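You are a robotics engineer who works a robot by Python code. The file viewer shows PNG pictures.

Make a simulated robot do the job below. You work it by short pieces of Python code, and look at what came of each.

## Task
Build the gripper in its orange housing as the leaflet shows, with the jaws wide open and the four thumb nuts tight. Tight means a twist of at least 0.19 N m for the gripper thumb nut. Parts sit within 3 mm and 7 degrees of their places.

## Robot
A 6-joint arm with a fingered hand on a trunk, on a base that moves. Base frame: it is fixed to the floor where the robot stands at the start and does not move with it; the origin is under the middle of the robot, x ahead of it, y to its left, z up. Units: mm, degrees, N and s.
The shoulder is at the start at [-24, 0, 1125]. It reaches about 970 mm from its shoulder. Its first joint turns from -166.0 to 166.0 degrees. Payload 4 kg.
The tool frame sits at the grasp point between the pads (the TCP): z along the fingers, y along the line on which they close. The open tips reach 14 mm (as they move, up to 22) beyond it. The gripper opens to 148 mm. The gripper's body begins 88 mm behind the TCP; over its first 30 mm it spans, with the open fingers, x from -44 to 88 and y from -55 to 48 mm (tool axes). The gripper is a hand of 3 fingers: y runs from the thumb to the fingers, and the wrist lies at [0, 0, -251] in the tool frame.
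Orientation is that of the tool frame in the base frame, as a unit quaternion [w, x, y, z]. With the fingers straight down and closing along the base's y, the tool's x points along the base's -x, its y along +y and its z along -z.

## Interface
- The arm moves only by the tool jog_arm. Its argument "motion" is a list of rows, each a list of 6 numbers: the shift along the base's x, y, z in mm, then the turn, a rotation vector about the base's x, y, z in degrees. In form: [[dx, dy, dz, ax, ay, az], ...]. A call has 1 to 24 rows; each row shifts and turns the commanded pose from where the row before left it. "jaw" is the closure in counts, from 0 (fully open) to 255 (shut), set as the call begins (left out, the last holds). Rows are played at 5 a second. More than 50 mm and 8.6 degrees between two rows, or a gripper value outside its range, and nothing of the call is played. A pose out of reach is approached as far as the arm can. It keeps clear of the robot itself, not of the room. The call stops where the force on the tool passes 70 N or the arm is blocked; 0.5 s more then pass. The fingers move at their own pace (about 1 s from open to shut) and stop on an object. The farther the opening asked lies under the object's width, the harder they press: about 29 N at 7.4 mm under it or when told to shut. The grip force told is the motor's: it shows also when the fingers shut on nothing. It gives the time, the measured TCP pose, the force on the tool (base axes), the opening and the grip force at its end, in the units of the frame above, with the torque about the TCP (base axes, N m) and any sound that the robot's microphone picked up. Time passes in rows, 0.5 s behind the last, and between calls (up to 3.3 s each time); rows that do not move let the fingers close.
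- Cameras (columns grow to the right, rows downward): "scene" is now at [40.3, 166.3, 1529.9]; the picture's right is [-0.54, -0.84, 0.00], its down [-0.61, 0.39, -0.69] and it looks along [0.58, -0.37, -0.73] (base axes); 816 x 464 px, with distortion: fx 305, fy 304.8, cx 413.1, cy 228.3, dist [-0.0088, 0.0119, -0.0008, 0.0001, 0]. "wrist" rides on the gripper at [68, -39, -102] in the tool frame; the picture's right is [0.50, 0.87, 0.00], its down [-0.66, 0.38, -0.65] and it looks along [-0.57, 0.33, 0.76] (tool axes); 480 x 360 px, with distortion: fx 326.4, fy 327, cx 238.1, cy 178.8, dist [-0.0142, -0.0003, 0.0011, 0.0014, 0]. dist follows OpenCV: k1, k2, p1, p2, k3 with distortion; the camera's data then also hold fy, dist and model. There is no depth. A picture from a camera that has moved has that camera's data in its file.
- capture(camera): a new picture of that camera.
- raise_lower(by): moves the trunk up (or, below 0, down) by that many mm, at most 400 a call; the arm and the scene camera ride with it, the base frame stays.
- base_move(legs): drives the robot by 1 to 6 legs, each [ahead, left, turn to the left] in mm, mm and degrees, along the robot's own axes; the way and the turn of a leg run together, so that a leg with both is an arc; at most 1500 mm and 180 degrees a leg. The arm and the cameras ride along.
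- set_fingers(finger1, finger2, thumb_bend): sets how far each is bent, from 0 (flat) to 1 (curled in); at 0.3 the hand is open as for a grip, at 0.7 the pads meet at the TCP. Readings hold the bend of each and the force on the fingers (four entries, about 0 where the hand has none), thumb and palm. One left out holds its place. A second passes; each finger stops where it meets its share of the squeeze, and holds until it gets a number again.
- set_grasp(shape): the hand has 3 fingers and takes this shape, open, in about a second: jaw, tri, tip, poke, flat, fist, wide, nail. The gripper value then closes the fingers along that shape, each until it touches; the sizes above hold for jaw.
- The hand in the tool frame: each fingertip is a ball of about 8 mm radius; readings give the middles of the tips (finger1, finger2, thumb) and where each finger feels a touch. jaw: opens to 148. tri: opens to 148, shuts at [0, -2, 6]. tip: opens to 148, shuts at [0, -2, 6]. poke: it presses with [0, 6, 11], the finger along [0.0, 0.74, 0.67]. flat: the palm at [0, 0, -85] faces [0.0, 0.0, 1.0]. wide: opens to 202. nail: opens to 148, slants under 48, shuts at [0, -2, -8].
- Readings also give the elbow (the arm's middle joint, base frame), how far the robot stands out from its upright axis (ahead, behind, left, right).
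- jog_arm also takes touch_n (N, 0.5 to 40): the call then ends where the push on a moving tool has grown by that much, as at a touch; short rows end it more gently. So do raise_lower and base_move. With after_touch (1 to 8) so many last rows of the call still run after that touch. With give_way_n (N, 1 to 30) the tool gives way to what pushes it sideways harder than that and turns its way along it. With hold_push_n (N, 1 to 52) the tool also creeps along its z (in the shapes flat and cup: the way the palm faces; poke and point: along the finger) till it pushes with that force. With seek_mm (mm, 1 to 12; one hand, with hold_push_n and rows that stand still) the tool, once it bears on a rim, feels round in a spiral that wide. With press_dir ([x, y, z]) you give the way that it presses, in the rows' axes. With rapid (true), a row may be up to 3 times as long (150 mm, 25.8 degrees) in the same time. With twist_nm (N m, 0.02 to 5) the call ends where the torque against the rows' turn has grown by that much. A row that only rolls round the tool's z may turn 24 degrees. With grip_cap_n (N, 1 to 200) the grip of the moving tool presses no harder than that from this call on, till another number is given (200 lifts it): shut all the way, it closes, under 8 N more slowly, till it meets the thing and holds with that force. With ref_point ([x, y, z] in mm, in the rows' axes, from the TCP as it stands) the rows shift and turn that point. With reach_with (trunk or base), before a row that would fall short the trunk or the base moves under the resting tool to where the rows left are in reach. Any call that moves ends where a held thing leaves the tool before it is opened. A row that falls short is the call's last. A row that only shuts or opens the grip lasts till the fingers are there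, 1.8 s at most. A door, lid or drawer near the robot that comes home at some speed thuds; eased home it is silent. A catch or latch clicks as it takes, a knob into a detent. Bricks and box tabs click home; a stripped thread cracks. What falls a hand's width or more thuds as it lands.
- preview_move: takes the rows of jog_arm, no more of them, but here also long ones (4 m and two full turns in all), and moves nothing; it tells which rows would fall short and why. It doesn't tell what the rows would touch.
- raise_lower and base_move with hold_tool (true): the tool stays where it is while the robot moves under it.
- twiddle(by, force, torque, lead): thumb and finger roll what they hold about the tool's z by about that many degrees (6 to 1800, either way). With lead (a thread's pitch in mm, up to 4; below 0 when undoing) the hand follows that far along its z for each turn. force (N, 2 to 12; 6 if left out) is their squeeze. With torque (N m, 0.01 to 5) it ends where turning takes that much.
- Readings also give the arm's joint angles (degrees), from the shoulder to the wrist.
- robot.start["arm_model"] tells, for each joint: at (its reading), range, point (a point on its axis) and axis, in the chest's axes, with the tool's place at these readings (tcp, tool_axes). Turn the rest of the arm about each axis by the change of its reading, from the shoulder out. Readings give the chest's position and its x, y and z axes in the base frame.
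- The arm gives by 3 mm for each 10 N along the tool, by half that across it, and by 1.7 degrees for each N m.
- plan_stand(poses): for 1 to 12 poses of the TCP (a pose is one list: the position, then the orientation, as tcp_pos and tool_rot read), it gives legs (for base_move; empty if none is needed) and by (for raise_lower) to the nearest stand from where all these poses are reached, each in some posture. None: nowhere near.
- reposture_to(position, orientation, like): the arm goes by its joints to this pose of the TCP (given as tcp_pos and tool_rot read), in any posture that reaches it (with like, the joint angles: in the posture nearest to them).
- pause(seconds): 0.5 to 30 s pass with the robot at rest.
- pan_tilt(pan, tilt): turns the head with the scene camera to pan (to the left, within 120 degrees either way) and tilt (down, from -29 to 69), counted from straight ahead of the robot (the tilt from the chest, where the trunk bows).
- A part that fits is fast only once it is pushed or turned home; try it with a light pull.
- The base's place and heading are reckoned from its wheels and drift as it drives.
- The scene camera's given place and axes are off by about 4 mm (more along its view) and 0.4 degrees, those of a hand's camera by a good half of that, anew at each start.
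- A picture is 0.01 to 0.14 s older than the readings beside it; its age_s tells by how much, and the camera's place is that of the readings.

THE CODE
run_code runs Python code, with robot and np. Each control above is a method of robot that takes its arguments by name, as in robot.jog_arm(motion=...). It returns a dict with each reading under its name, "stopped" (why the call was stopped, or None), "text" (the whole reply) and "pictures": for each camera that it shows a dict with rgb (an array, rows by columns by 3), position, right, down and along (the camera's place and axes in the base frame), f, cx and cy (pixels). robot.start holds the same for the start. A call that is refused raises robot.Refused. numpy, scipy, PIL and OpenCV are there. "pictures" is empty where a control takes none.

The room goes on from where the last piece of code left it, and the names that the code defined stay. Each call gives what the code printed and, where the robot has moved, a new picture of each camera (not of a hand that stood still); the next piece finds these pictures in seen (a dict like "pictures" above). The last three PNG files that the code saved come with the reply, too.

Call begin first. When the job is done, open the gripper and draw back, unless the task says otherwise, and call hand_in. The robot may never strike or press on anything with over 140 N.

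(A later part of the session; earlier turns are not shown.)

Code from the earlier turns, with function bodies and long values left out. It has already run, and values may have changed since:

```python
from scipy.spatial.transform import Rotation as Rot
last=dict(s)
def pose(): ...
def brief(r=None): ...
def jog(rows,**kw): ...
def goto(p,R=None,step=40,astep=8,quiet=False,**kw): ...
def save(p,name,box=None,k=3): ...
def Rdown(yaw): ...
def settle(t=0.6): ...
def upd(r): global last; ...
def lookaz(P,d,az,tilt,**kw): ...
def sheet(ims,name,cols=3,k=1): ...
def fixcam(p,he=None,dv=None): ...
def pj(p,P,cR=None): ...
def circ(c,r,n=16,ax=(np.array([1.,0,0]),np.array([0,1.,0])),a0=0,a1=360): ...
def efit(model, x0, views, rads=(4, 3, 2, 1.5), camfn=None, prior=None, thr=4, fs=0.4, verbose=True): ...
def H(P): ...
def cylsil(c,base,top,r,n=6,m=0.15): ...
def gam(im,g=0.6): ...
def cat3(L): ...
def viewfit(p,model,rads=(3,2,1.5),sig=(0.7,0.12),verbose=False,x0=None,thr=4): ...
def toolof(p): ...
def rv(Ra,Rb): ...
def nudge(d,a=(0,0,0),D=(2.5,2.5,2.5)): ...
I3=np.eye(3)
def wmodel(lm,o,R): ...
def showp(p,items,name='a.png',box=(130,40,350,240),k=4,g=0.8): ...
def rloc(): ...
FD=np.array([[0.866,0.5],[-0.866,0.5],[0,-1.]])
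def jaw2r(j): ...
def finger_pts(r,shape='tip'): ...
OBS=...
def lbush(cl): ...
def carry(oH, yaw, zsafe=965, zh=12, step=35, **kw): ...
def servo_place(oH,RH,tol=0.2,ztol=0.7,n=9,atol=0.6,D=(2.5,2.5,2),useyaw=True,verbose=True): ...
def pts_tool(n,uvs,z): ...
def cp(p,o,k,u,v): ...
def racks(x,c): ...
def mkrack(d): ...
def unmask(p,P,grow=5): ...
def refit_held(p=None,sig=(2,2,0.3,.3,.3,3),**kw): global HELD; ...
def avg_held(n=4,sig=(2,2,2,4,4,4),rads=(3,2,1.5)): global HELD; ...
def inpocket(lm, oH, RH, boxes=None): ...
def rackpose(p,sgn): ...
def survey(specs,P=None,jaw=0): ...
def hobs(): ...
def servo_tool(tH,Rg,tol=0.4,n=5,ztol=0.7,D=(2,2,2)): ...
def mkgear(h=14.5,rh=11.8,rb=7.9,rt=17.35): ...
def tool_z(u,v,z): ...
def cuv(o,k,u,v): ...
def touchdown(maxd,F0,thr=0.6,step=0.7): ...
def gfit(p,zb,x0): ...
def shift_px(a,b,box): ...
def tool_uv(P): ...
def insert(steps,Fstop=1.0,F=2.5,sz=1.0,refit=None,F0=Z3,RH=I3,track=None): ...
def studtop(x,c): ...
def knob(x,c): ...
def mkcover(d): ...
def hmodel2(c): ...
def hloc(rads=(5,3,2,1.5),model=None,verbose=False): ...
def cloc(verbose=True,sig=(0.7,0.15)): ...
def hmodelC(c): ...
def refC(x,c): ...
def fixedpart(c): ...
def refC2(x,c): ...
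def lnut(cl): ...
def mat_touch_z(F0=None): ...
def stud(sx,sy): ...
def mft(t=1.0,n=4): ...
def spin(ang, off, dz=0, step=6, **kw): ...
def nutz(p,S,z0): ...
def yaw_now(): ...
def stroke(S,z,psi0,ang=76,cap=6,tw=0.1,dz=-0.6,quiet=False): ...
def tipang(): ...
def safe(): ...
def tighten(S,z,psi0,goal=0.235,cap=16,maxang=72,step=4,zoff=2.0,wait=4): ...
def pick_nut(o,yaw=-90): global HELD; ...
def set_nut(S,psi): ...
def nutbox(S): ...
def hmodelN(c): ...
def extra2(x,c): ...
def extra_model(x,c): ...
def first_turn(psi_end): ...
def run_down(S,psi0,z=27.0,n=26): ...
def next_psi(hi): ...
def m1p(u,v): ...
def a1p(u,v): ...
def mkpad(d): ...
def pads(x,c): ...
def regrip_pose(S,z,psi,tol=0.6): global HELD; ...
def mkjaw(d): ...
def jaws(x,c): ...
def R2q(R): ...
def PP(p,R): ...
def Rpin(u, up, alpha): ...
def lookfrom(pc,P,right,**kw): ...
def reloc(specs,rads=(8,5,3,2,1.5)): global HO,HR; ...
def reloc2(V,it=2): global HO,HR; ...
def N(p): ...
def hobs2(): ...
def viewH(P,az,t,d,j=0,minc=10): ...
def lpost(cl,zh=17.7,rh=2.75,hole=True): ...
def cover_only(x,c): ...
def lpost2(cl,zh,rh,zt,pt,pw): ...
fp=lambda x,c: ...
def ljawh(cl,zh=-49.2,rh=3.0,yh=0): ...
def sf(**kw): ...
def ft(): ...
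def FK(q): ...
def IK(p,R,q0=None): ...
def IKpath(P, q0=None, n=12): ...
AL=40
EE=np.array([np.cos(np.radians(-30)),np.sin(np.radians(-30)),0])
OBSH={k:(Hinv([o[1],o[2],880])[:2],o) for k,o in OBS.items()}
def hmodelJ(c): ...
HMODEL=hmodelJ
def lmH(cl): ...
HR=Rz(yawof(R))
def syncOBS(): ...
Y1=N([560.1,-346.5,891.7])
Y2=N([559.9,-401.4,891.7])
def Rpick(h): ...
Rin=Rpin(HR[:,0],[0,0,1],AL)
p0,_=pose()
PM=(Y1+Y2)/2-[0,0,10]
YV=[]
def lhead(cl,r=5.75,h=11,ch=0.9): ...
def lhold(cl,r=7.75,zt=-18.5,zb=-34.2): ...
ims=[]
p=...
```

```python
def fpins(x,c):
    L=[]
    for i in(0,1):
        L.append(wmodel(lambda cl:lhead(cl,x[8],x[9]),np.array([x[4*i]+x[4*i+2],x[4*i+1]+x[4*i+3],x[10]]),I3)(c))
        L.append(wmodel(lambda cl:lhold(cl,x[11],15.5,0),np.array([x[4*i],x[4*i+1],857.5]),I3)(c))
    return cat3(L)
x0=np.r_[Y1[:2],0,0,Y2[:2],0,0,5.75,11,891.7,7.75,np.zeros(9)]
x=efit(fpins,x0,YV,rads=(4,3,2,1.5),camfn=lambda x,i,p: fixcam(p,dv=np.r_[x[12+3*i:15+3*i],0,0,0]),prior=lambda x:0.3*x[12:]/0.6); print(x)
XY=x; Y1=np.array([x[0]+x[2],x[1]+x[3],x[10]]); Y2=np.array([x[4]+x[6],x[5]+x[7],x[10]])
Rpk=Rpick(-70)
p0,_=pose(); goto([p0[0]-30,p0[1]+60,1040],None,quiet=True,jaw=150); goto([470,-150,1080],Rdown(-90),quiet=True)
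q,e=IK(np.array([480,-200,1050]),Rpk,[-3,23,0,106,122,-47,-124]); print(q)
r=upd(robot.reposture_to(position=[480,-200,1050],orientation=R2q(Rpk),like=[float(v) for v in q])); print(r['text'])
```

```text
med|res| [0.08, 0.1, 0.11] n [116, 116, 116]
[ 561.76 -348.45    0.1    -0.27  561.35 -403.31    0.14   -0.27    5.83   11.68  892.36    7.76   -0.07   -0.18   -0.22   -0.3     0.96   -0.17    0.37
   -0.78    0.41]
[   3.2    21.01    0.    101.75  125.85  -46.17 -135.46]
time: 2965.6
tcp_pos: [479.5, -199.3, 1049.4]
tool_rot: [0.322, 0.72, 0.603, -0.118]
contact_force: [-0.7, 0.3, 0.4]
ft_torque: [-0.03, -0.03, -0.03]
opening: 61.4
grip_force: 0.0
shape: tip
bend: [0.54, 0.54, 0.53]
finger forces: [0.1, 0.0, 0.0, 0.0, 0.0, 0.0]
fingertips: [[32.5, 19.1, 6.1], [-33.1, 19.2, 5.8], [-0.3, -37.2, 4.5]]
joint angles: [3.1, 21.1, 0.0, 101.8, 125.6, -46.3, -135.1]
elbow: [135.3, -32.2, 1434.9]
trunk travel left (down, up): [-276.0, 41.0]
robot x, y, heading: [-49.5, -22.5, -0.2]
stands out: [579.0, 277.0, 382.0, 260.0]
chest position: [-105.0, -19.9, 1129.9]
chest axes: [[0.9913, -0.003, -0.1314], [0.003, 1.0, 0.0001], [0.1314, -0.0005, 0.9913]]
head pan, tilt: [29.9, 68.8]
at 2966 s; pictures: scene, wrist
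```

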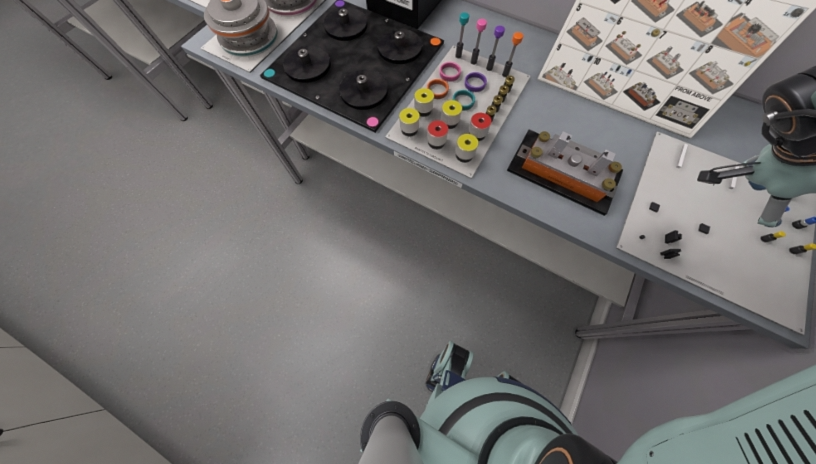

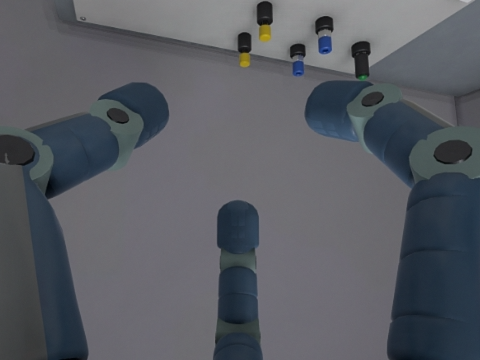

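```python
HANDP=np.array([[68,-39,-102],[88,-50,-102],[88,-50,-125],[0,0,-251],[0,0,14],[-45,26,14],[40,23,14],[0,-46,14]],float)
def gojoint(qt,dq=5,zmin=985,**kw):
    q0=np.array(last['joint angles'],float); qt=np.array(qt,float); n=int(np.ceil(abs(qt-q0).max()/dq)); rows=[]
    pa,Ra=FK(q0)[:2]; lo=[]
    for f in np.linspace(0,1,n+1)[1:]:
        pb,Rb=FK(q0+(qt-q0)*f)[:2]; rows.append([*map(float,pb-pa),*map(float,rv(Rb,Ra))]); pa,Ra=pb,Rb; W=HANDP@Rb.T+pb; lo.append([W[:,2].min(),W[:,1].min(),W[:,0].max()])
    lo=np.array(lo); print(' path low z',lo[:,0].min().round(),'min y',lo[:,1].min().round(),'max x',lo[:,2].max().round(),'rows',n); assert lo[:,0].min()>zmin and lo[:,1].min()>-440 and lo[:,2].max()<730
    r=jog(rows,**kw); print(' q',last['joint angles']); return r
UT=np.cos(np.radians(AL))*np.array([0,0,1.])+np.sin(np.radians(AL))*EE; WT=-np.sin(np.radians(AL))*np.array([0,0,1.])+np.cos(np.radians(AL))*EE
PINCH=7.8*EE+[0,0,5.8]
sf(finger1=0.65,thumb_bend=0.65); settle(1.5); ft()
Rin=Rpin(HR[:,0],[0,0,1],AL)
QIN,e=IK(H([-95,0,125]),Rin,[-13,11,0,139,24,-29,106]); print(QIN); QPK=np.array(last['joint angles'])
gojoint(QIN,dq=6); ft(); brief()
goto(H([-62,47.2,34])-Rin@PINCH,Rin,step=20,touch_n=4); settle(); ft(); print(last['joint angles'])
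HELD=None; p=hloc(); showp(p,[HMODEL],box=(0,0,480,360),k=2)
```

```text
[0.64, 0.54, 0.65] [[16.3, 9.3, 6.0], [-33.1, 19.2, 5.8], [-0.2, -17.4, 5.6]] [0.0, 0.0, 0.0]
[-23.01   6.75   0.   139.52  43.68 -28.71  92.99]
 path low z 979.0 min y -242.0 max x 539.0 rows 39
Traceback (most recent call last):
  File "code173", line 15, in <module>
    gojoint(QIN,dq=6); ft(); brief()
    ~~~~~~~^^^^^^^^^^
  File "code173", line 8, in gojoint
    lo=np.array(lo); print(' path low z',lo[:,0].min().round(),'min y',lo[:,1].min().round(),'max x',lo[:,2].max().round(),'rows',n); assert lo[:,0].min()>zmin and lo[:,1].min()>-440 and lo[:,2].max()<730
                                                                                                                                             ^^^^^^^^^^^^^^^^^^^^^^^^^^^^^^^^^^^^^^^^^^^^^^^^^^^^^^^^^^^^^^^
AssertionError
at 2968 s; pictures: scene, wrist
```

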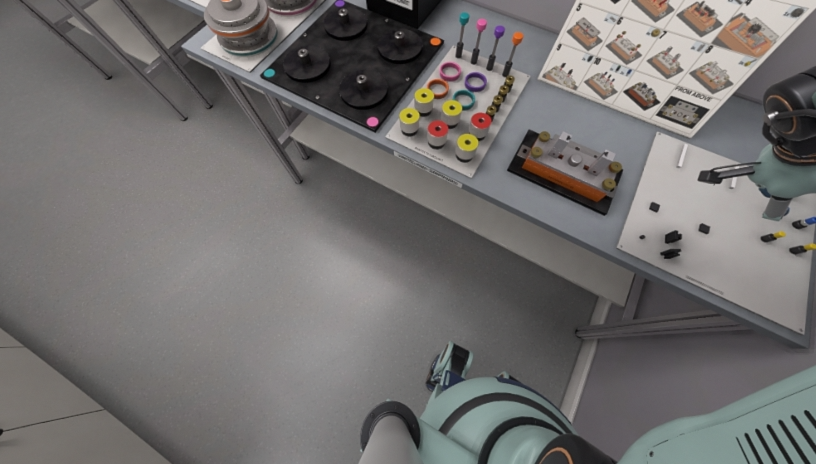

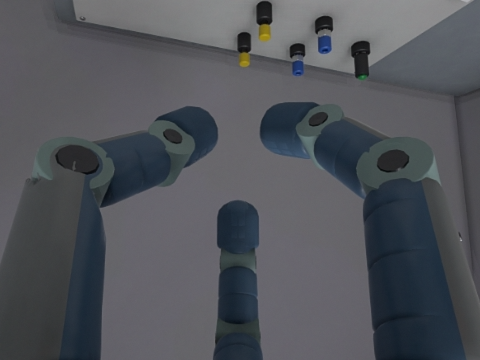

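```python
QIN,e=IK(H([-85,0,138]),Rin,[-13,11,0,139,24,-29,106]); print(QIN)
gojoint(QIN,dq=6); ft(); brief()
goto(H([-62,47.2,34])-Rin@PINCH,Rin,step=20,touch_n=4); settle(); ft(); print(last['joint angles'])
HELD=None; p=hloc(); showp(p,[HMODEL],box=(0,0,480,360),k=2)
```

```text
[-22.42   5.69   0.   137.42  47.07 -26.24  88.63]
 path low z 992.0 min y -241.0 max x 543.0 rows 38
 q [-22.3, 5.5, 0.0, 137.7, 46.5, -26.4, 89.3]
   [0.65, 0.54, 0.65] [[16.3, 9.3, 6.0], [-33.1, 19.2, 5.8], [-0.2, -17.4, 5.6]] [0.0, 0.0, 0.0]
t 2976.9 p [ 417.9   96.3 1041.3] z [0.768, -0.005, -0.64] y [-0.328, -0.862, -0.386] F [0.4, 0.2, 0.0] T [-0.01, -0.01, 0.02] op 15.7 gf 0.1 stop None
t 2982.0 p [434.1 145.1 935. ] z [0.77, -0.003, -0.639] y [-0.323, -0.865, -0.384] F [0.3, -0.8, 0.4] T [0.03, -0.02, 0.01] op 15.7 gf 0.0 stop None
   [0.65, 0.54, 0.65] [[16.3, 9.3, 6.0], [-33.1, 19.2, 5.8], [-0.2, -17.4, 5.6]] [0.0, 0.0, 0.0]
[-27.7, 26.0, 0.0, 132.9, 37.9, -39.9, 104.9]
at 2983 s; pictures: scene, wrist, a.png
```

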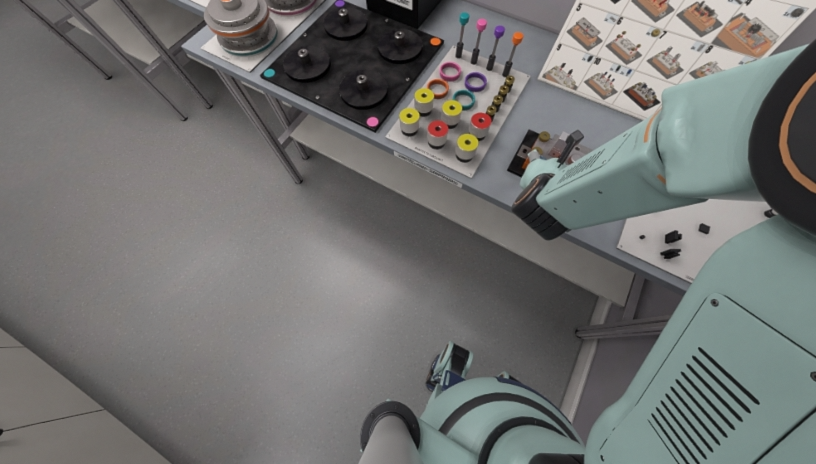

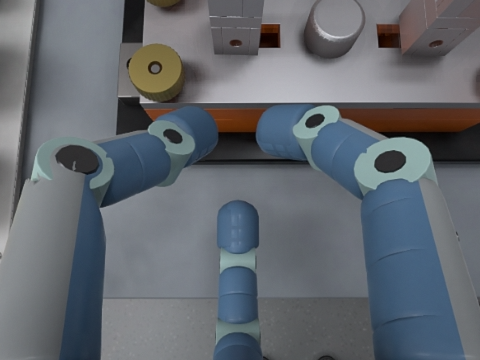

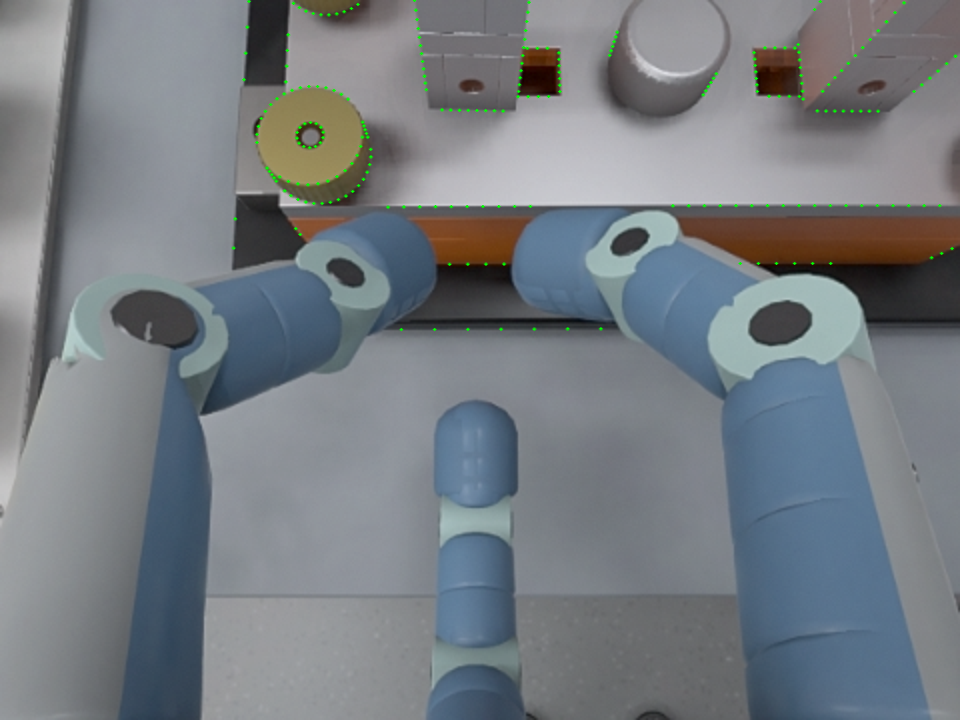

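```python
def clear2(t,R,rs,obs,skip=()):
    n=24; F=np.vstack([finger_pts(r)[i*n:(i+1)*n] for i,r in enumerate(rs)]); P=F[:,:3]@R.T+t; best=(99,None)
    for k,o in obs.items():
        if k in skip: continue
        if o[0]=='c': dr=np.maximum(np.hypot(P[:,0]-o[1],P[:,1]-o[2])-o[3],0); dz=np.maximum(P[:,2]-o[4],0)
        else: dr=np.hypot(np.maximum(abs(P[:,0]-o[1])-o[3],0),np.maximum(abs(P[:,1]-o[2])-o[4],0)); dz=np.maximum(P[:,2]-o[5],0)
        d=(np.hypot(dr,dz)-F[:,3]); i=d.argmin()
        if d[i]<best[0]: best=(round(float(d[i]),1),k,int(i))
    return best
print(FD)
for xh in(-45,-38,-34,-30,-27,-24,-20): print(xh,clear2(H([xh,47.2,19])-Rin@PINCH,Rin,(15.5,39,15.5),hobs2()),clear2(H([xh,47.2,19])-Rin@PINCH,Rin,(20,39,20),hobs2()))
goto(FK(QIN)[0],Rin,step=20,quiet=True); gojoint(QPK,dq=6)
sf(finger1=0.6,thumb_bend=0.6); settle(1.5); ft()
GP=5.0
tp=Y1-[0,0,GP]-Rpk@PINCH
print(clear2(tp,Rpk,(27,39,27),OBS,skip=('jaw1','jaw2')),(HANDP@Rpk.T+tp).round())
goto(tp+[0,0,70],Rpk,step=25,quiet=True); goto(tp+[0,0,25],Rpk,step=10,touch_n=3); settle()
p=rloc(); lpinh=lambda cl: cat3([lhead(cl,5.83,11.7),lhold(cl,7.76,-19.4,-34.9)])
showp(p,[wmodel(lpinh,Y1,I3),wmodel(lpinh,Y2,I3)],box=(120,0,360,240),k=4)
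```

```text
[[ 0.87  0.5 ]
 [-0.87  0.5 ]
 [ 0.   -1.  ]]
-45 (5.8, 'body', 48) (5.2, 'nut2', 50)
-38 (2.9, 'body', 48) (0.0, 'nut2', 50)
-34 (0.6, 'nut2', 51) (-2.3, 'nut2', 50)
-30 (-1.4, 'nut2', 51) (-4.0, 'nut2', 50)
-27 (-2.5, 'nut2', 51) (-4.8, 'nut2', 50)
-24 (-3.1, 'nut2', 51) (-5.0, 'nut2', 50)
-20 (-3.3, 'nut2', 51) (-4.7, 'nut2', 50)
 path low z 995.0 min y -245.0 max x 543.0 rows 38
 q [3.1, 21.1, 0.0, 102.0, 125.5, -46.1, -135.0]
   [0.6, 0.54, 0.6] [[21.5, 13.8, 6.4], [-33.1, 19.2, 5.8], [-0.2, -25.5, 5.7]] [0.0, 0.0, 0.0]
(8.5, 'yel1', 48) [[ 520. -233.  925.]
 [ 514. -216.  910.]
 [ 509. -202.  928.]
 [ 507. -199. 1089.]
 [ 566. -359.  886.]
 [ 579. -397.  919.]
 [ 597. -329.  871.]
 [ 522. -356.  871.]]
t 2999.7 p [ 560.3 -351.   921.8] z [0.214, -0.607, -0.765] y [0.946, -0.066, 0.318] F [0.0, 0.0, -0.6] T [0.02, 0.0, 0.02] op 30.1 gf 0.1 stop None
at 3000 s; pictures: scene, wrist, a.png
```

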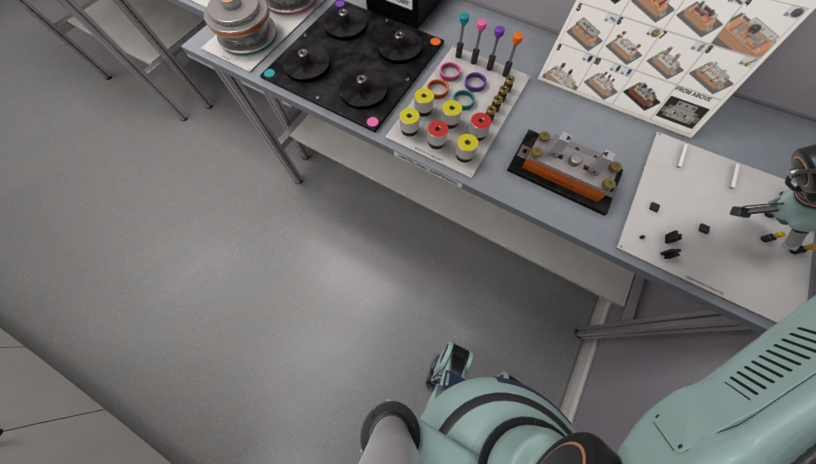

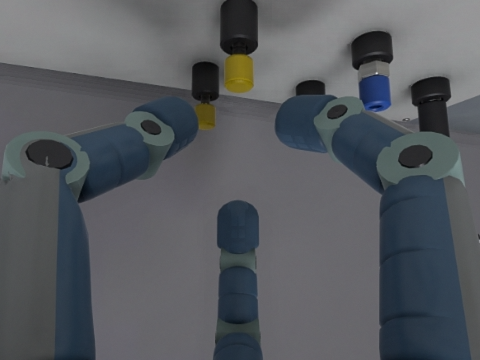

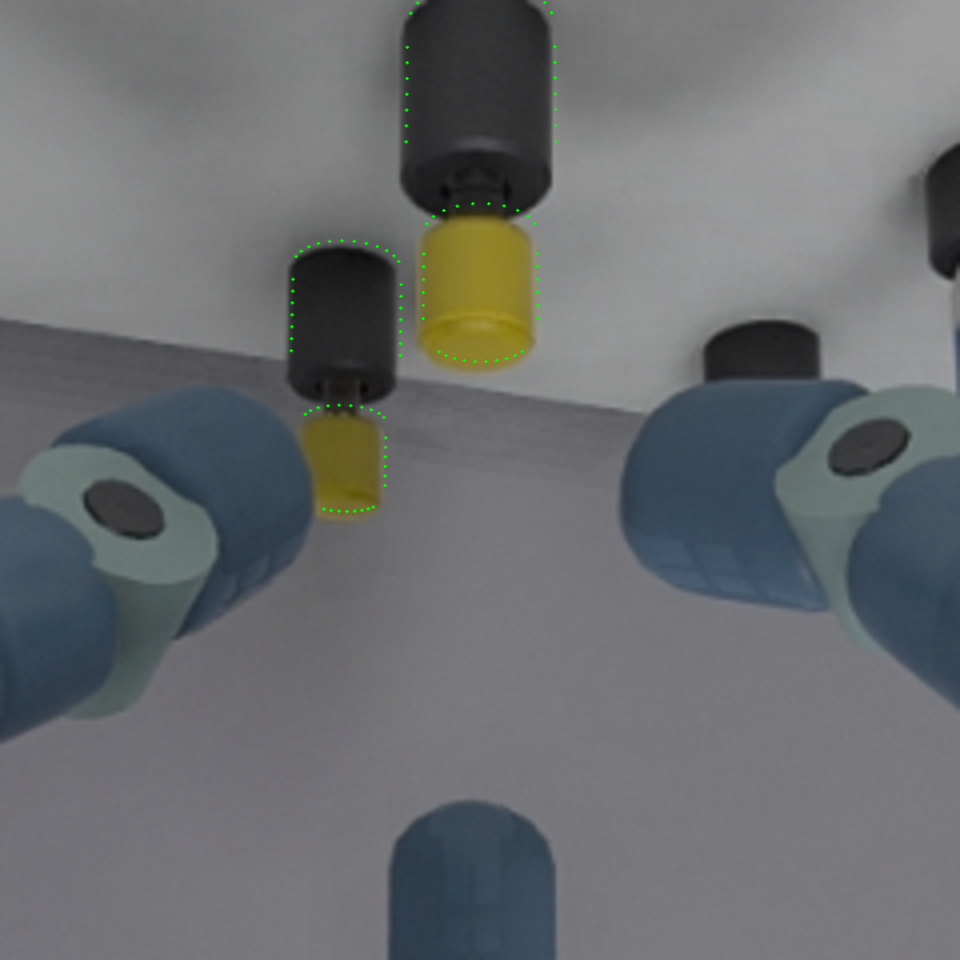

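```python
PINS={1:Y1,2:Y2}
HOLD={1:np.array([XY[0],XY[1],857.5]),2:np.array([XY[4],XY[5],857.5])}
def pinscene(c):
    L=[wmodel(lambda cl:lhead(cl,5.83,11.7),y,I3)(c) for y in PINS.values()]+[wmodel(lambda cl:lhold(cl,7.76,15.5,0),h,I3)(c) for h in HOLD.values()]
    return cat3(L)
def ploc(rads=(5,3,2,1.5)):
    p=rloc(); viewfit(p,pinscene,rads=rads,sig=(1.0,0.15)); p['t'],p['R']=toolof(p); return p
def servo_pick(Y,Rg,dz=0,tol=0.35,n=6,D=(1.5,1.5,2)):
    k=0
    for i in range(n):
        p=ploc(); a=rv(Rg,p['R']); a=np.where(abs(a)>0.4,a,0); Rn=Rot.from_rotvec(np.radians(a)).as_matrix()@p['R']
        d=Y-[0,0,GP-dz]-Rn@PINCH-p['t']; print(' d',d,'a',a,'dv',p['dv'])
        if (np.linalg.norm(d[:2])<tol*(1+.15*i) and abs(d[2])<0.6 and abs(a).max()<0.7) or i==n-1: break
        k=1 if np.linalg.norm(d)>1.2 else k+1
        nudge(d/min(k,2),a,D)
    return p
p=ploc(); d=Y1-[0,0,GP]-p['R']@PINCH-p['t']; print(d)
goto(pose()[0]+d,Rpk,step=4,touch_n=2); settle()
p=servo_pick(Y1,Rpk)
showp(p,[pinscene],box=(140,20,340,200),k=5)
```

```text
[  0.66   0.71 -25.01]
t 3002.1 p [ 563.2 -350.4  898.3] z [0.221, -0.602, -0.767] y [0.944, -0.066, 0.324] F [0.3, -0.1, 0.2] T [-0.02, 0.02, 0.0] op 30.1 gf 0.1 stop None
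 d [-0.21  0.68 -0.1 ] a [0.   0.42 0.  ] dv [ 0.47 -0.13 -0.92  0.14 -0.11 -0.03]
 d [-0.48  0.08  0.33] a [ 0.    0.   -0.45] dv [ 1.    0.09 -0.75  0.06 -0.09  0.14]
 d [ 0.39 -0.24 -0.43] a [0. 0. 0.] dv [-0.18 -0.78 -0.03 -0.01 -0.15  0.03]
 d [-0.13 -0.36  0.14] a [0. 0. 0.] dv [ 0.14 -0.95  0.09  0.03  0.01 -0.02]
at 3007 s; pictures: scene, wrist, a.png
```

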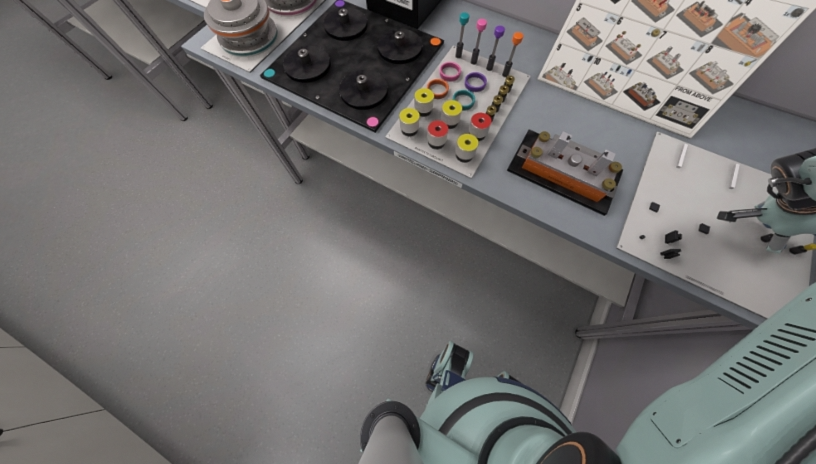

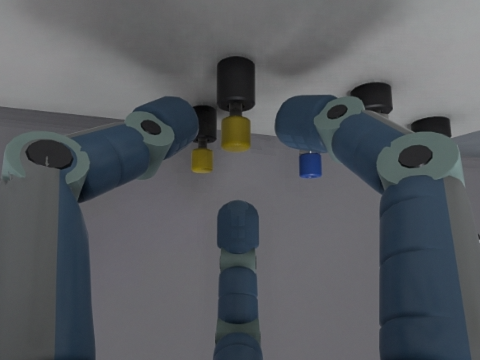

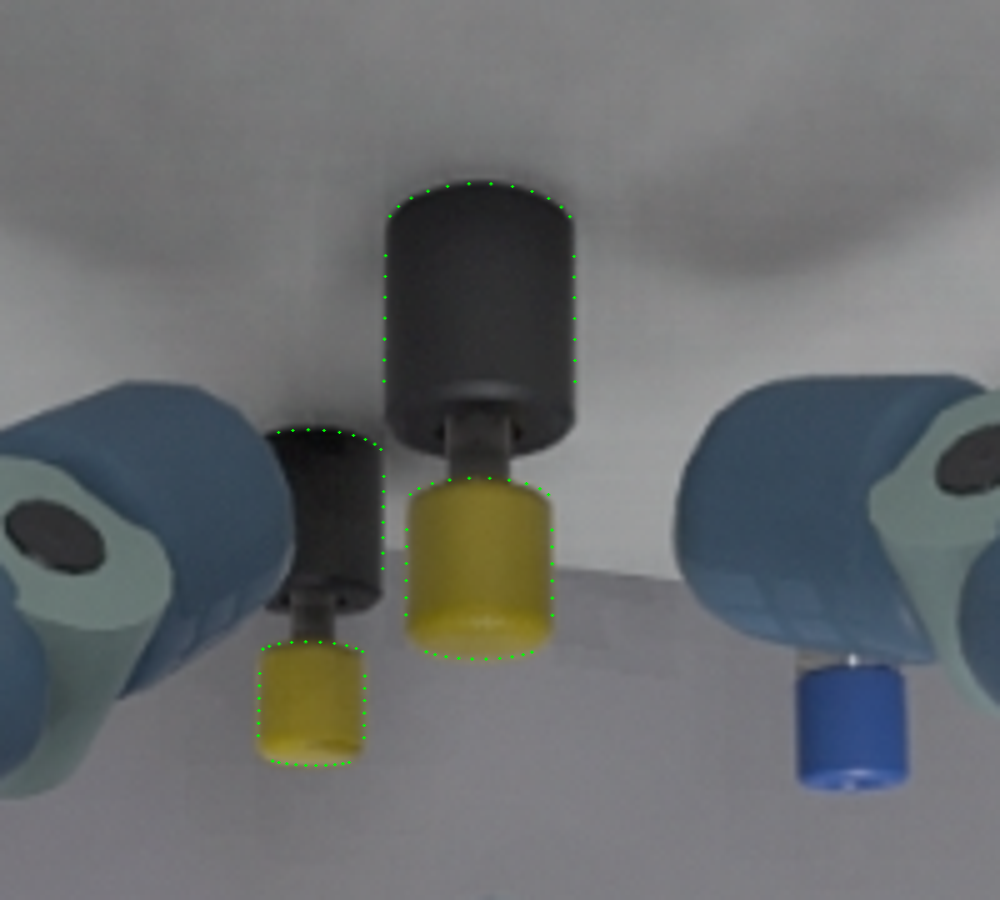

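```python
p_pre=p; ot_pre=(Y1-p['t'])@p['R']; Rt_pre=p['R'].T@I3; print(ot_pre); F0,T0=mft(); ims=[]
for b in (0.625,0.64,0.65,0.66,0.67,0.68):
    sf(finger1=b,thumb_bend=b); F,T_=mft(n=3); print(b,F-F0,end=''); ft(); q=rloc(); ims.append(gam(q['rgb'],0.7)[60:180,170:310])
    if min(last['finger forces'][0],last['finger forces'][4])>1.5: break
print(last['text'])
sheet(ims,'a.png',cols=3,k=4)
```

```text
[ 3.57 -2.35  2.05]
0.625 [ 0.02 -0.04 -0.15]   [0.62, 0.54, 0.62] [[20.1, 10.7, 6.2], [-33.1, 19.2, 5.8], [0.4, -23.5, 6.5]] [0.0, 0.0, 0.0]
0.64 [-0.12  0.22  0.03]   [0.64, 0.54, 0.64] [[17.0, 8.7, 6.1], [-33.1, 19.2, 5.8], [-0.3, -19.4, 6.4]] [0.0, 0.0, 0.0]
0.65 [-0.02  0.01 -0.11]   [0.65, 0.54, 0.65] [[14.3, 8.0, 5.8], [-33.1, 19.2, 5.8], [0.5, -17.0, 6.3]] [0.0, 0.0, 0.0]
0.66 [ 0.08 -0.    0.04]   [0.66, 0.54, 0.66] [[14.1, 8.2, 6.2], [-33.1, 19.2, 5.8], [0.5, -15.2, 6.2]] [0.2, 0.1, 0.2]
0.67 [-0.5   0.65 -0.16]   [0.66, 0.54, 0.67] [[12.8, 7.0, 7.6], [-33.1, 19.2, 5.8], [0.3, -14.4, 5.6]] [1.3, 0.0, 1.5]
0.68 [-1.45  0.81 -0.01]   [0.66, 0.54, 0.69] [[11.6, 7.2, 6.9], [-33.1, 19.2, 5.8], [-0.1, -13.2, 7.0]] [2.4, 0.1, 3.4]
time: 3024.1
tcp_pos: [562.5, -349.0, 897.2]
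tool_rot: [0.32, 0.721, 0.603, -0.118]
contact_force: [-1.5, 1.4, 0.3]
mean force: [-1.25, 0.84, 0.2]
ft_torque: [0.0, -0.01, 0.04]
opening: 8.9
grip_force: 3.1
shape: fingers
bend: [0.66, 0.54, 0.69]
finger forces: [2.4, 0.1, 0.1, 0.0, 3.4, 0.1]
fingertips: [[11.6, 7.2, 6.9], [-33.1, 19.2, 5.8], [-0.1, -13.2, 7.0]]
touch: [[7.2, 2.3, 7.5], -, [2.9, -8.4, 8.0]]
joint angles: [16.7, 49.3, 0.0, 77.1, 122.0, -35.1, -140.5]
elbow: [247.7, -108.2, 1298.9]
trunk travel left (down, up): [-276.0, 41.0]
robot x, y, heading: [-49.4, -22.5, -0.2]
stands out: [652.0, 277.0, 382.0, 372.0]
chest position: [-105.7, -19.0, 1130.3]
chest axes: [[0.9913, -0.003, -0.1313], [0.003, 1.0, -0.0001], [0.1313, -0.0003, 0.9913]]
head pan, tilt: [29.9, 68.8]
at 3024 s; pictures: scene, wrist, a.png
```

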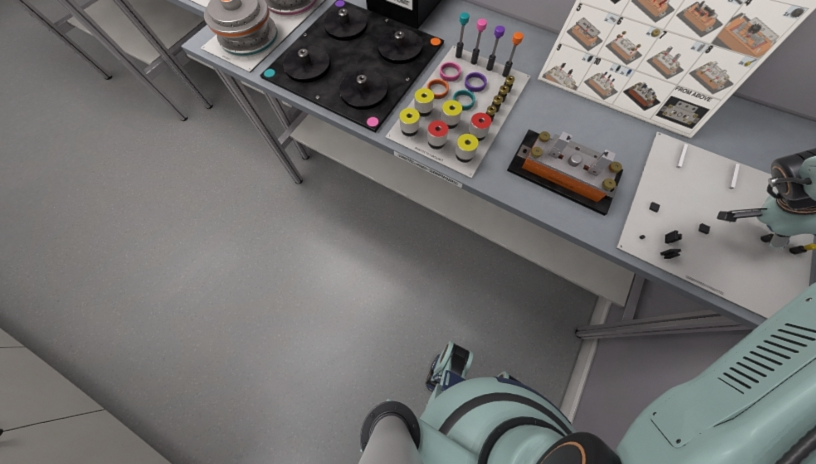

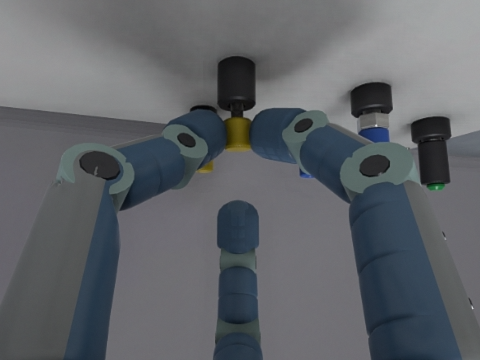

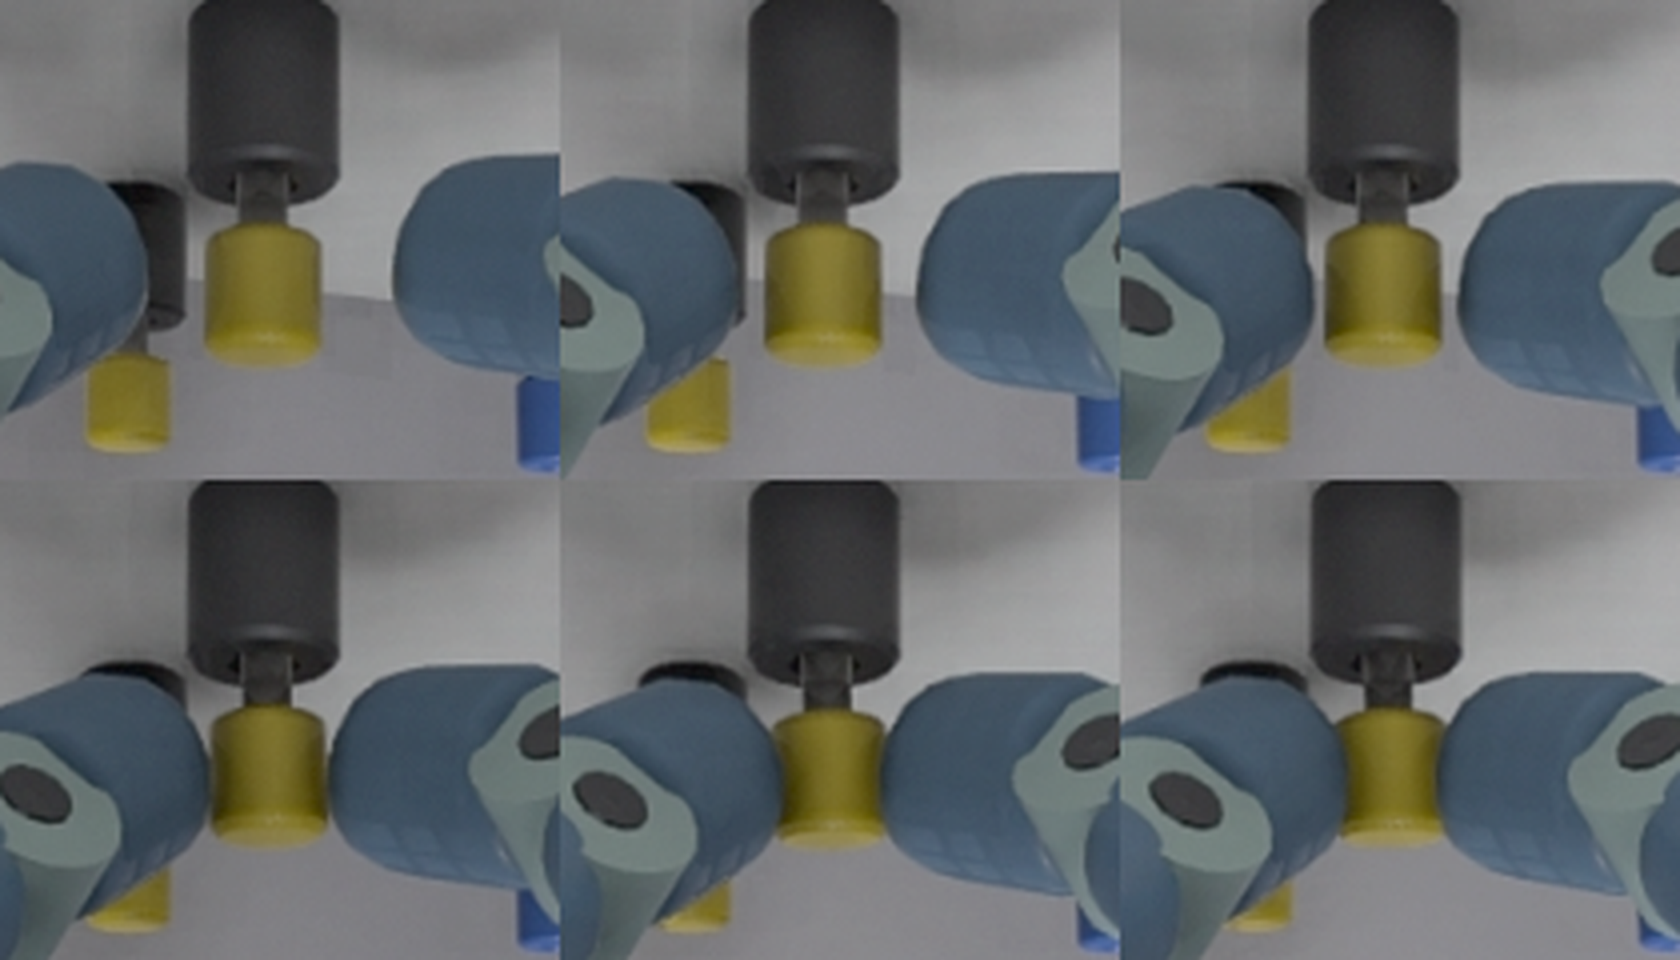

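```python
def touches(n=8):
    L=[]
    for i in range(n):
        settle(0.5); t=last['touch']; 
        try: L.append([t[0],t[2]])
        except: pass
    return np.mean(np.array(L,float),0)
print(last['touch']); tt=touches(); m=tt.mean(0); print(tt,'u',(m-ot_pre)@UT,'w',(m-ot_pre)@WT)
ims=[]
jog([[-0.2,0.2,1.0,0,0,0]]*4,touch_n=3); F,T_=mft(n=3); print(F-F0,end=''); ft(); ims.append(gam(rloc()['rgb'],0.7)[30:170,170:310])
for i in range(2):
    r=jog([[0,0,1.5,0,0,0]]*3,touch_n=3); F,T_=mft(n=3); print(F-F0,end=''); ft(); ims.append(gam(rloc()['rgb'],0.7)[30:170,170:310])
sheet(ims,'a.png',cols=3,k=4)
```

```text
[[7.2, 2.3, 7.5], None, [2.9, -8.4, 8.0]]
[[ 7.89  2.11  7.99]
 [ 3.05 -8.01  8.04]] u 5.817719601446643 w -2.3402648997304873
[-0.32  0.18 -0.08]   [0.66, 0.54, 0.69] [[11.6, 7.2, 6.9], [-33.1, 19.2, 5.8], [-0.1, -13.2, 7.0]] [2.5, 0.0, 2.9]
[-0.12 -0.09 -0.07]   [0.66, 0.54, 0.69] [[11.4, 7.4, 6.9], [-33.1, 19.2, 5.8], [-0.1, -13.2, 7.0]] [2.5, 0.1, 2.6]
[-0.06  0.09  0.  ]   [0.66, 0.54, 0.69] [[11.4, 7.4, 6.9], [-33.1, 19.2, 5.8], [-0.1, -13.2, 7.0]] [2.5, 0.0, 2.6]
at 3036 s; pictures: scene, wrist, a.png
```

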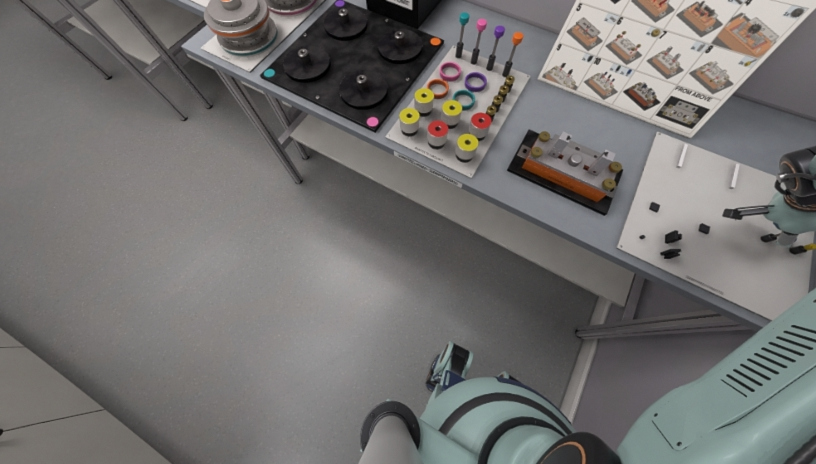

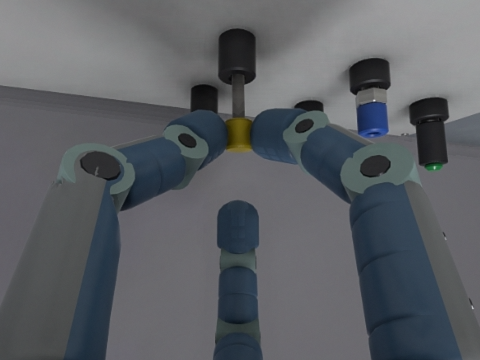

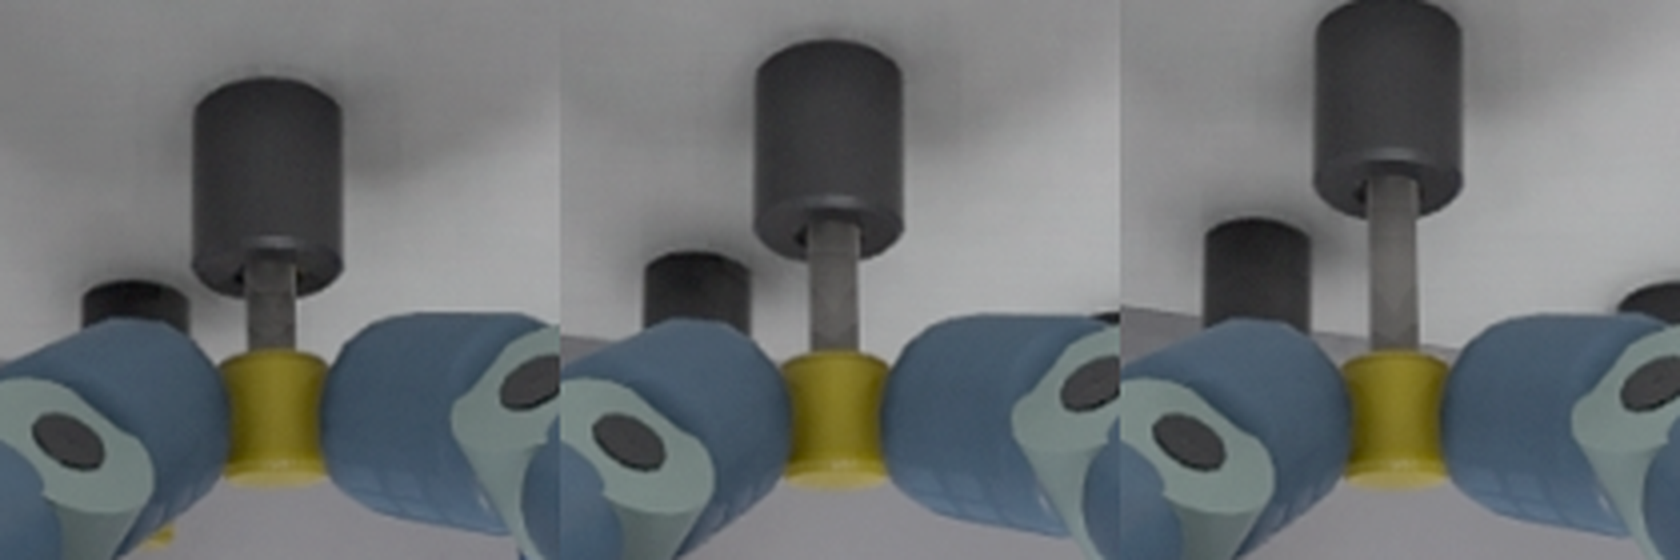

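```python
PINS.pop(1); EX=[]
for i in range(5):
    p=ploc(); EX.append(p); hc=(HOLD[1]+[0,0,15.5]-p['t'])@p['R']; print(i,'bore mouth in tool',hc,'u',(hc-ot_pre)@UT,'w',(hc-ot_pre)@WT,last['finger forces'])
    jog([[0,0,1.5,0,0,0]]*2,touch_n=3); settle()
jog([[0,0,4,0,0,0]]*3); settle(); p=rloc(); EX.append(p); ft()
tt=touches(); m=tt.mean(0); print(tt,'u',(m-ot_pre)@UT,'w',(m-ot_pre)@WT)
sheet([gam(q['rgb'],0.7)[20:170,195:285] for q in EX],'a.png',cols=6,k=3.5)
save(gam(p['rgb'],0.7),'b.png',box=(190,40,290,170),k=8)
```

```text
0 bore mouth in tool [ 21.   -11.79  27.57] u 32.289250112657136 w -1.2238808070267952 [2.5, 0.0, 0.0, 0.0, 2.6, 0.1]
1 bore mouth in tool [ 22.56 -12.89  30.23] u 35.54490926690335 w -1.4785507792227224 [2.5, 0.0, 0.0, 0.0, 2.6, 0.1]
2 bore mouth in tool [ 24.02 -13.79  31.88] u 37.913679415081525 w -1.2209760619707448 [2.6, 0.1, 0.0, 0.0, 2.6, 0.0]
3 bore mouth in tool [ 25.81 -14.68  34.73] u 41.371824425813465 w -1.5286841361221364 [2.5, 0.1, 0.0, 0.1, 2.6, 0.0]
4 bore mouth in tool [ 28.14 -15.36  36.  ] u 43.87073180640714 w -0.5339934739498597 [2.5, 0.1, 0.0, 0.0, 2.5, 0.0]
   [0.66, 0.54, 0.69] [[11.4, 7.4, 6.9], [-33.1, 19.2, 5.8], [-0.1, -13.2, 7.0]] [2.4, 0.0, 2.6]
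[[ 7.97  3.05  8.06]
 [ 3.16 -7.    7.91]] u 5.540876570569124 w -2.631300480691933
at 3048 s; pictures: scene, wrist, a.png, b.png
```

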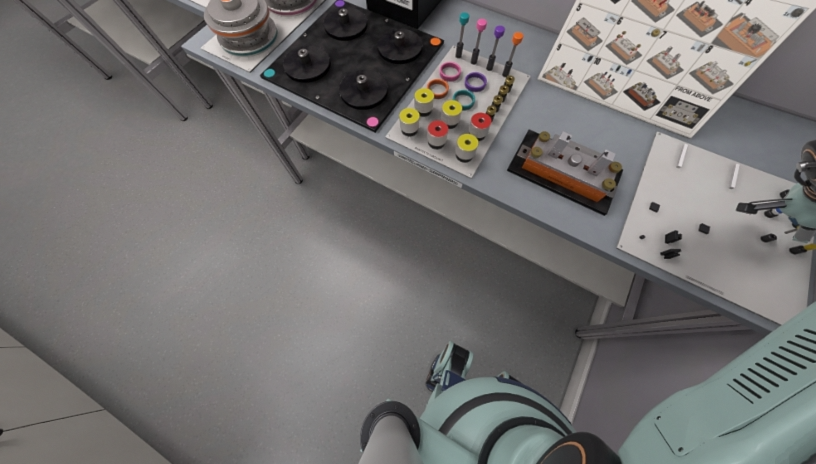

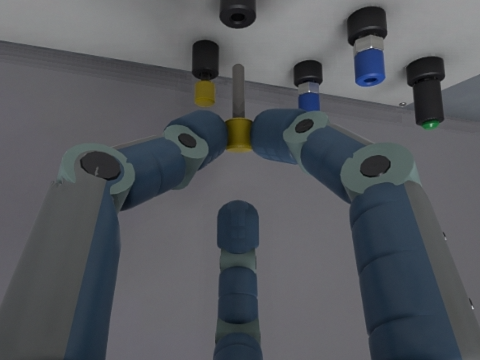

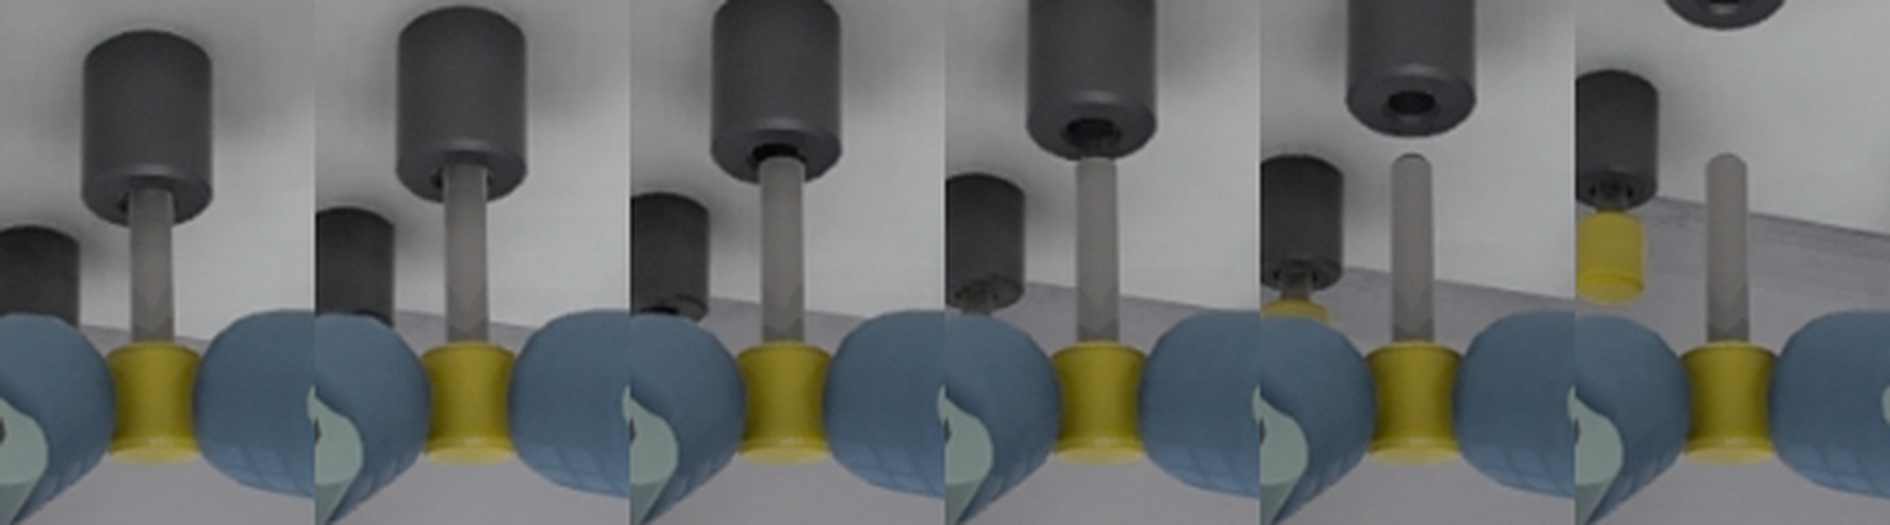

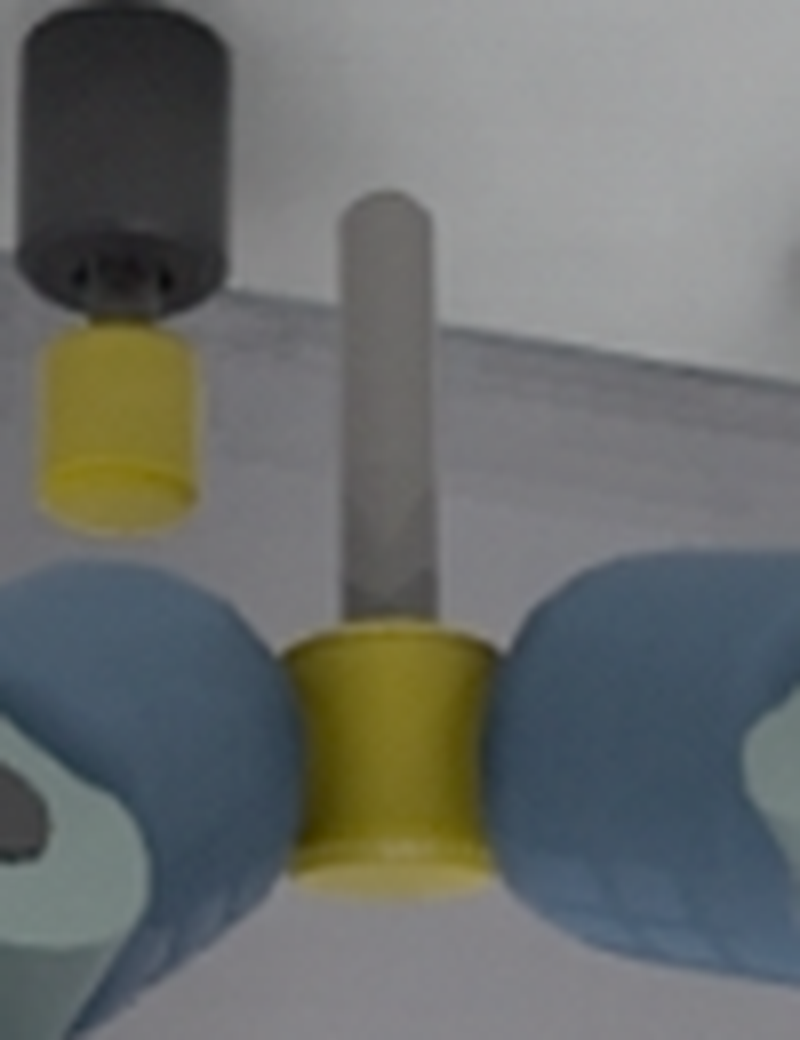

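```python
VT=np.cross(UT,WT)
def mkpin(L=36.,rs=2.45,rh=5.85,hh=11.8,ch=1.0):
    def lm(cl):
        a=np.degrees(np.arctan2(cl[1],cl[0]))
        Ls=cylsil(cl,[0,0,-L+ch+0.3],[0,0,-hh-2],rs,14,0.03)+[circ([0,0,-hh],rh-0.3,9,a0=a-40,a1=a+40),circ([0,0,0],rh-0.9,9,a0=a+130,a1=a+230),circ([0,0,-L],rs-ch*0.8,5,a0=a-40,a1=a+40)]
        return cat3(Ls)
    return lm
def pinpose(x):
    # x: v,u,w of the head's end; yaw, pitch (degrees; + lifts the tip toward the camera's side)
    o=ot_pre+x[0]*VT+x[1]*UT+x[2]*WT; d=UT+np.tan(np.radians(x[3]))*VT+np.tan(np.radians(x[4]))*WT; d/=np.linalg.norm(d)
    w=WT-d*(d@WT); w/=np.linalg.norm(w); return o,np.array([w,np.cross(-d,w),-d]).T
def fitpin(p,x0,sig,rads=(4,3,2,1.5),verbose=True):
    x0=np.array(x0,float); m0=p['mask']; p['mask']=np.zeros_like(m0)
    f=lambda x,c: wmodel(mkpin(x[5],x[6]),p['t']+p['R']@pinpose(x)[0],p['R']@pinpose(x)[1])(c)
    x=efit(f,x0,[p],rads=rads,prior=lambda x:0.3*(x-x0)/np.array(sig),verbose=verbose); p['mask']=m0; return x,(lambda c:f(x,c))
XPN,f=fitpin(p,[0,0,-1.9,0,0.7,36,2.45],[2,2,.02,4,.02,2,.3]); print(XPN)
XPN2,f2=fitpin(p,XPN,[2,2,1,4,5,.02,.3]); print(XPN2)
im1=showp(dict(p,mask=np.zeros_like(p['mask'])),[f],None,box=(190,40,290,170),k=7); p_pin=p
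jog([[0,0,10,0,0,0]]*6); goto(FK(QPK)[0],Rpk,step=20,quiet=True); gojoint(QIN,dq=4); ft()
goto(H([-66,47.2,30])-Rin@PINCH,Rin,step=12,touch_n=4); settle(); ft()
HULL=np.array([[a*6,b*6,c] for a in(-1,1) for b in(-1,1) for c in(0,-12)]+[[a*2.5,b*2.5,-36] for a in(-1,1) for b in(-1,1)]); HELD=(mkpin(),*pinpose(XPN))
p=hloc(); x,f=fitpin(p,XPN,[2,2,.02,4,.02,2,.02]); print(x)
sheet([im1,showp(dict(p,mask=np.zeros_like(p['mask'])),[f],None,box=(190,40,290,170),k=7)],'a.png',cols=2)
```

```text
med|res| [0.2] n [51]
[ 1.39  0.15 -1.9  -0.7   0.7  35.97  2.43]
  med|res| [0.15] n [51]
[ 1.4   0.44 -3.39 -0.72  2.41 35.97  2.45]
 path low z 993.0 min y -243.0 max x 543.0 rows 57
 q [-22.7, 5.9, 0.0, 137.4, 47.6, -26.6, 88.5]
   [0.66, 0.54, 0.69] [[11.4, 7.4, 6.9], [-33.1, 19.2, 5.8], [-0.1, -13.2, 7.0]] [2.4, 0.0, 2.3]
t 3069.9 p [426.4 142.5 930.1] z [0.766, -0.005, -0.642] y [-0.324, -0.867, -0.38] F [-0.2, 0.0, 1.3] T [-0.02, 0.02, 0.0] op 8.8 gf 2.2 stop None
   [0.66, 0.54, 0.69] [[11.4, 7.4, 6.9], [-33.1, 19.2, 5.8], [-0.1, -13.2, 7.0]] [2.4, 0.0, 2.4]
  med|res| [0.14] n [41]
[ 1.35 -0.15 -1.9  -0.22  0.7  35.83  2.45]
at 3071 s; pictures: scene, wrist, a.png
```

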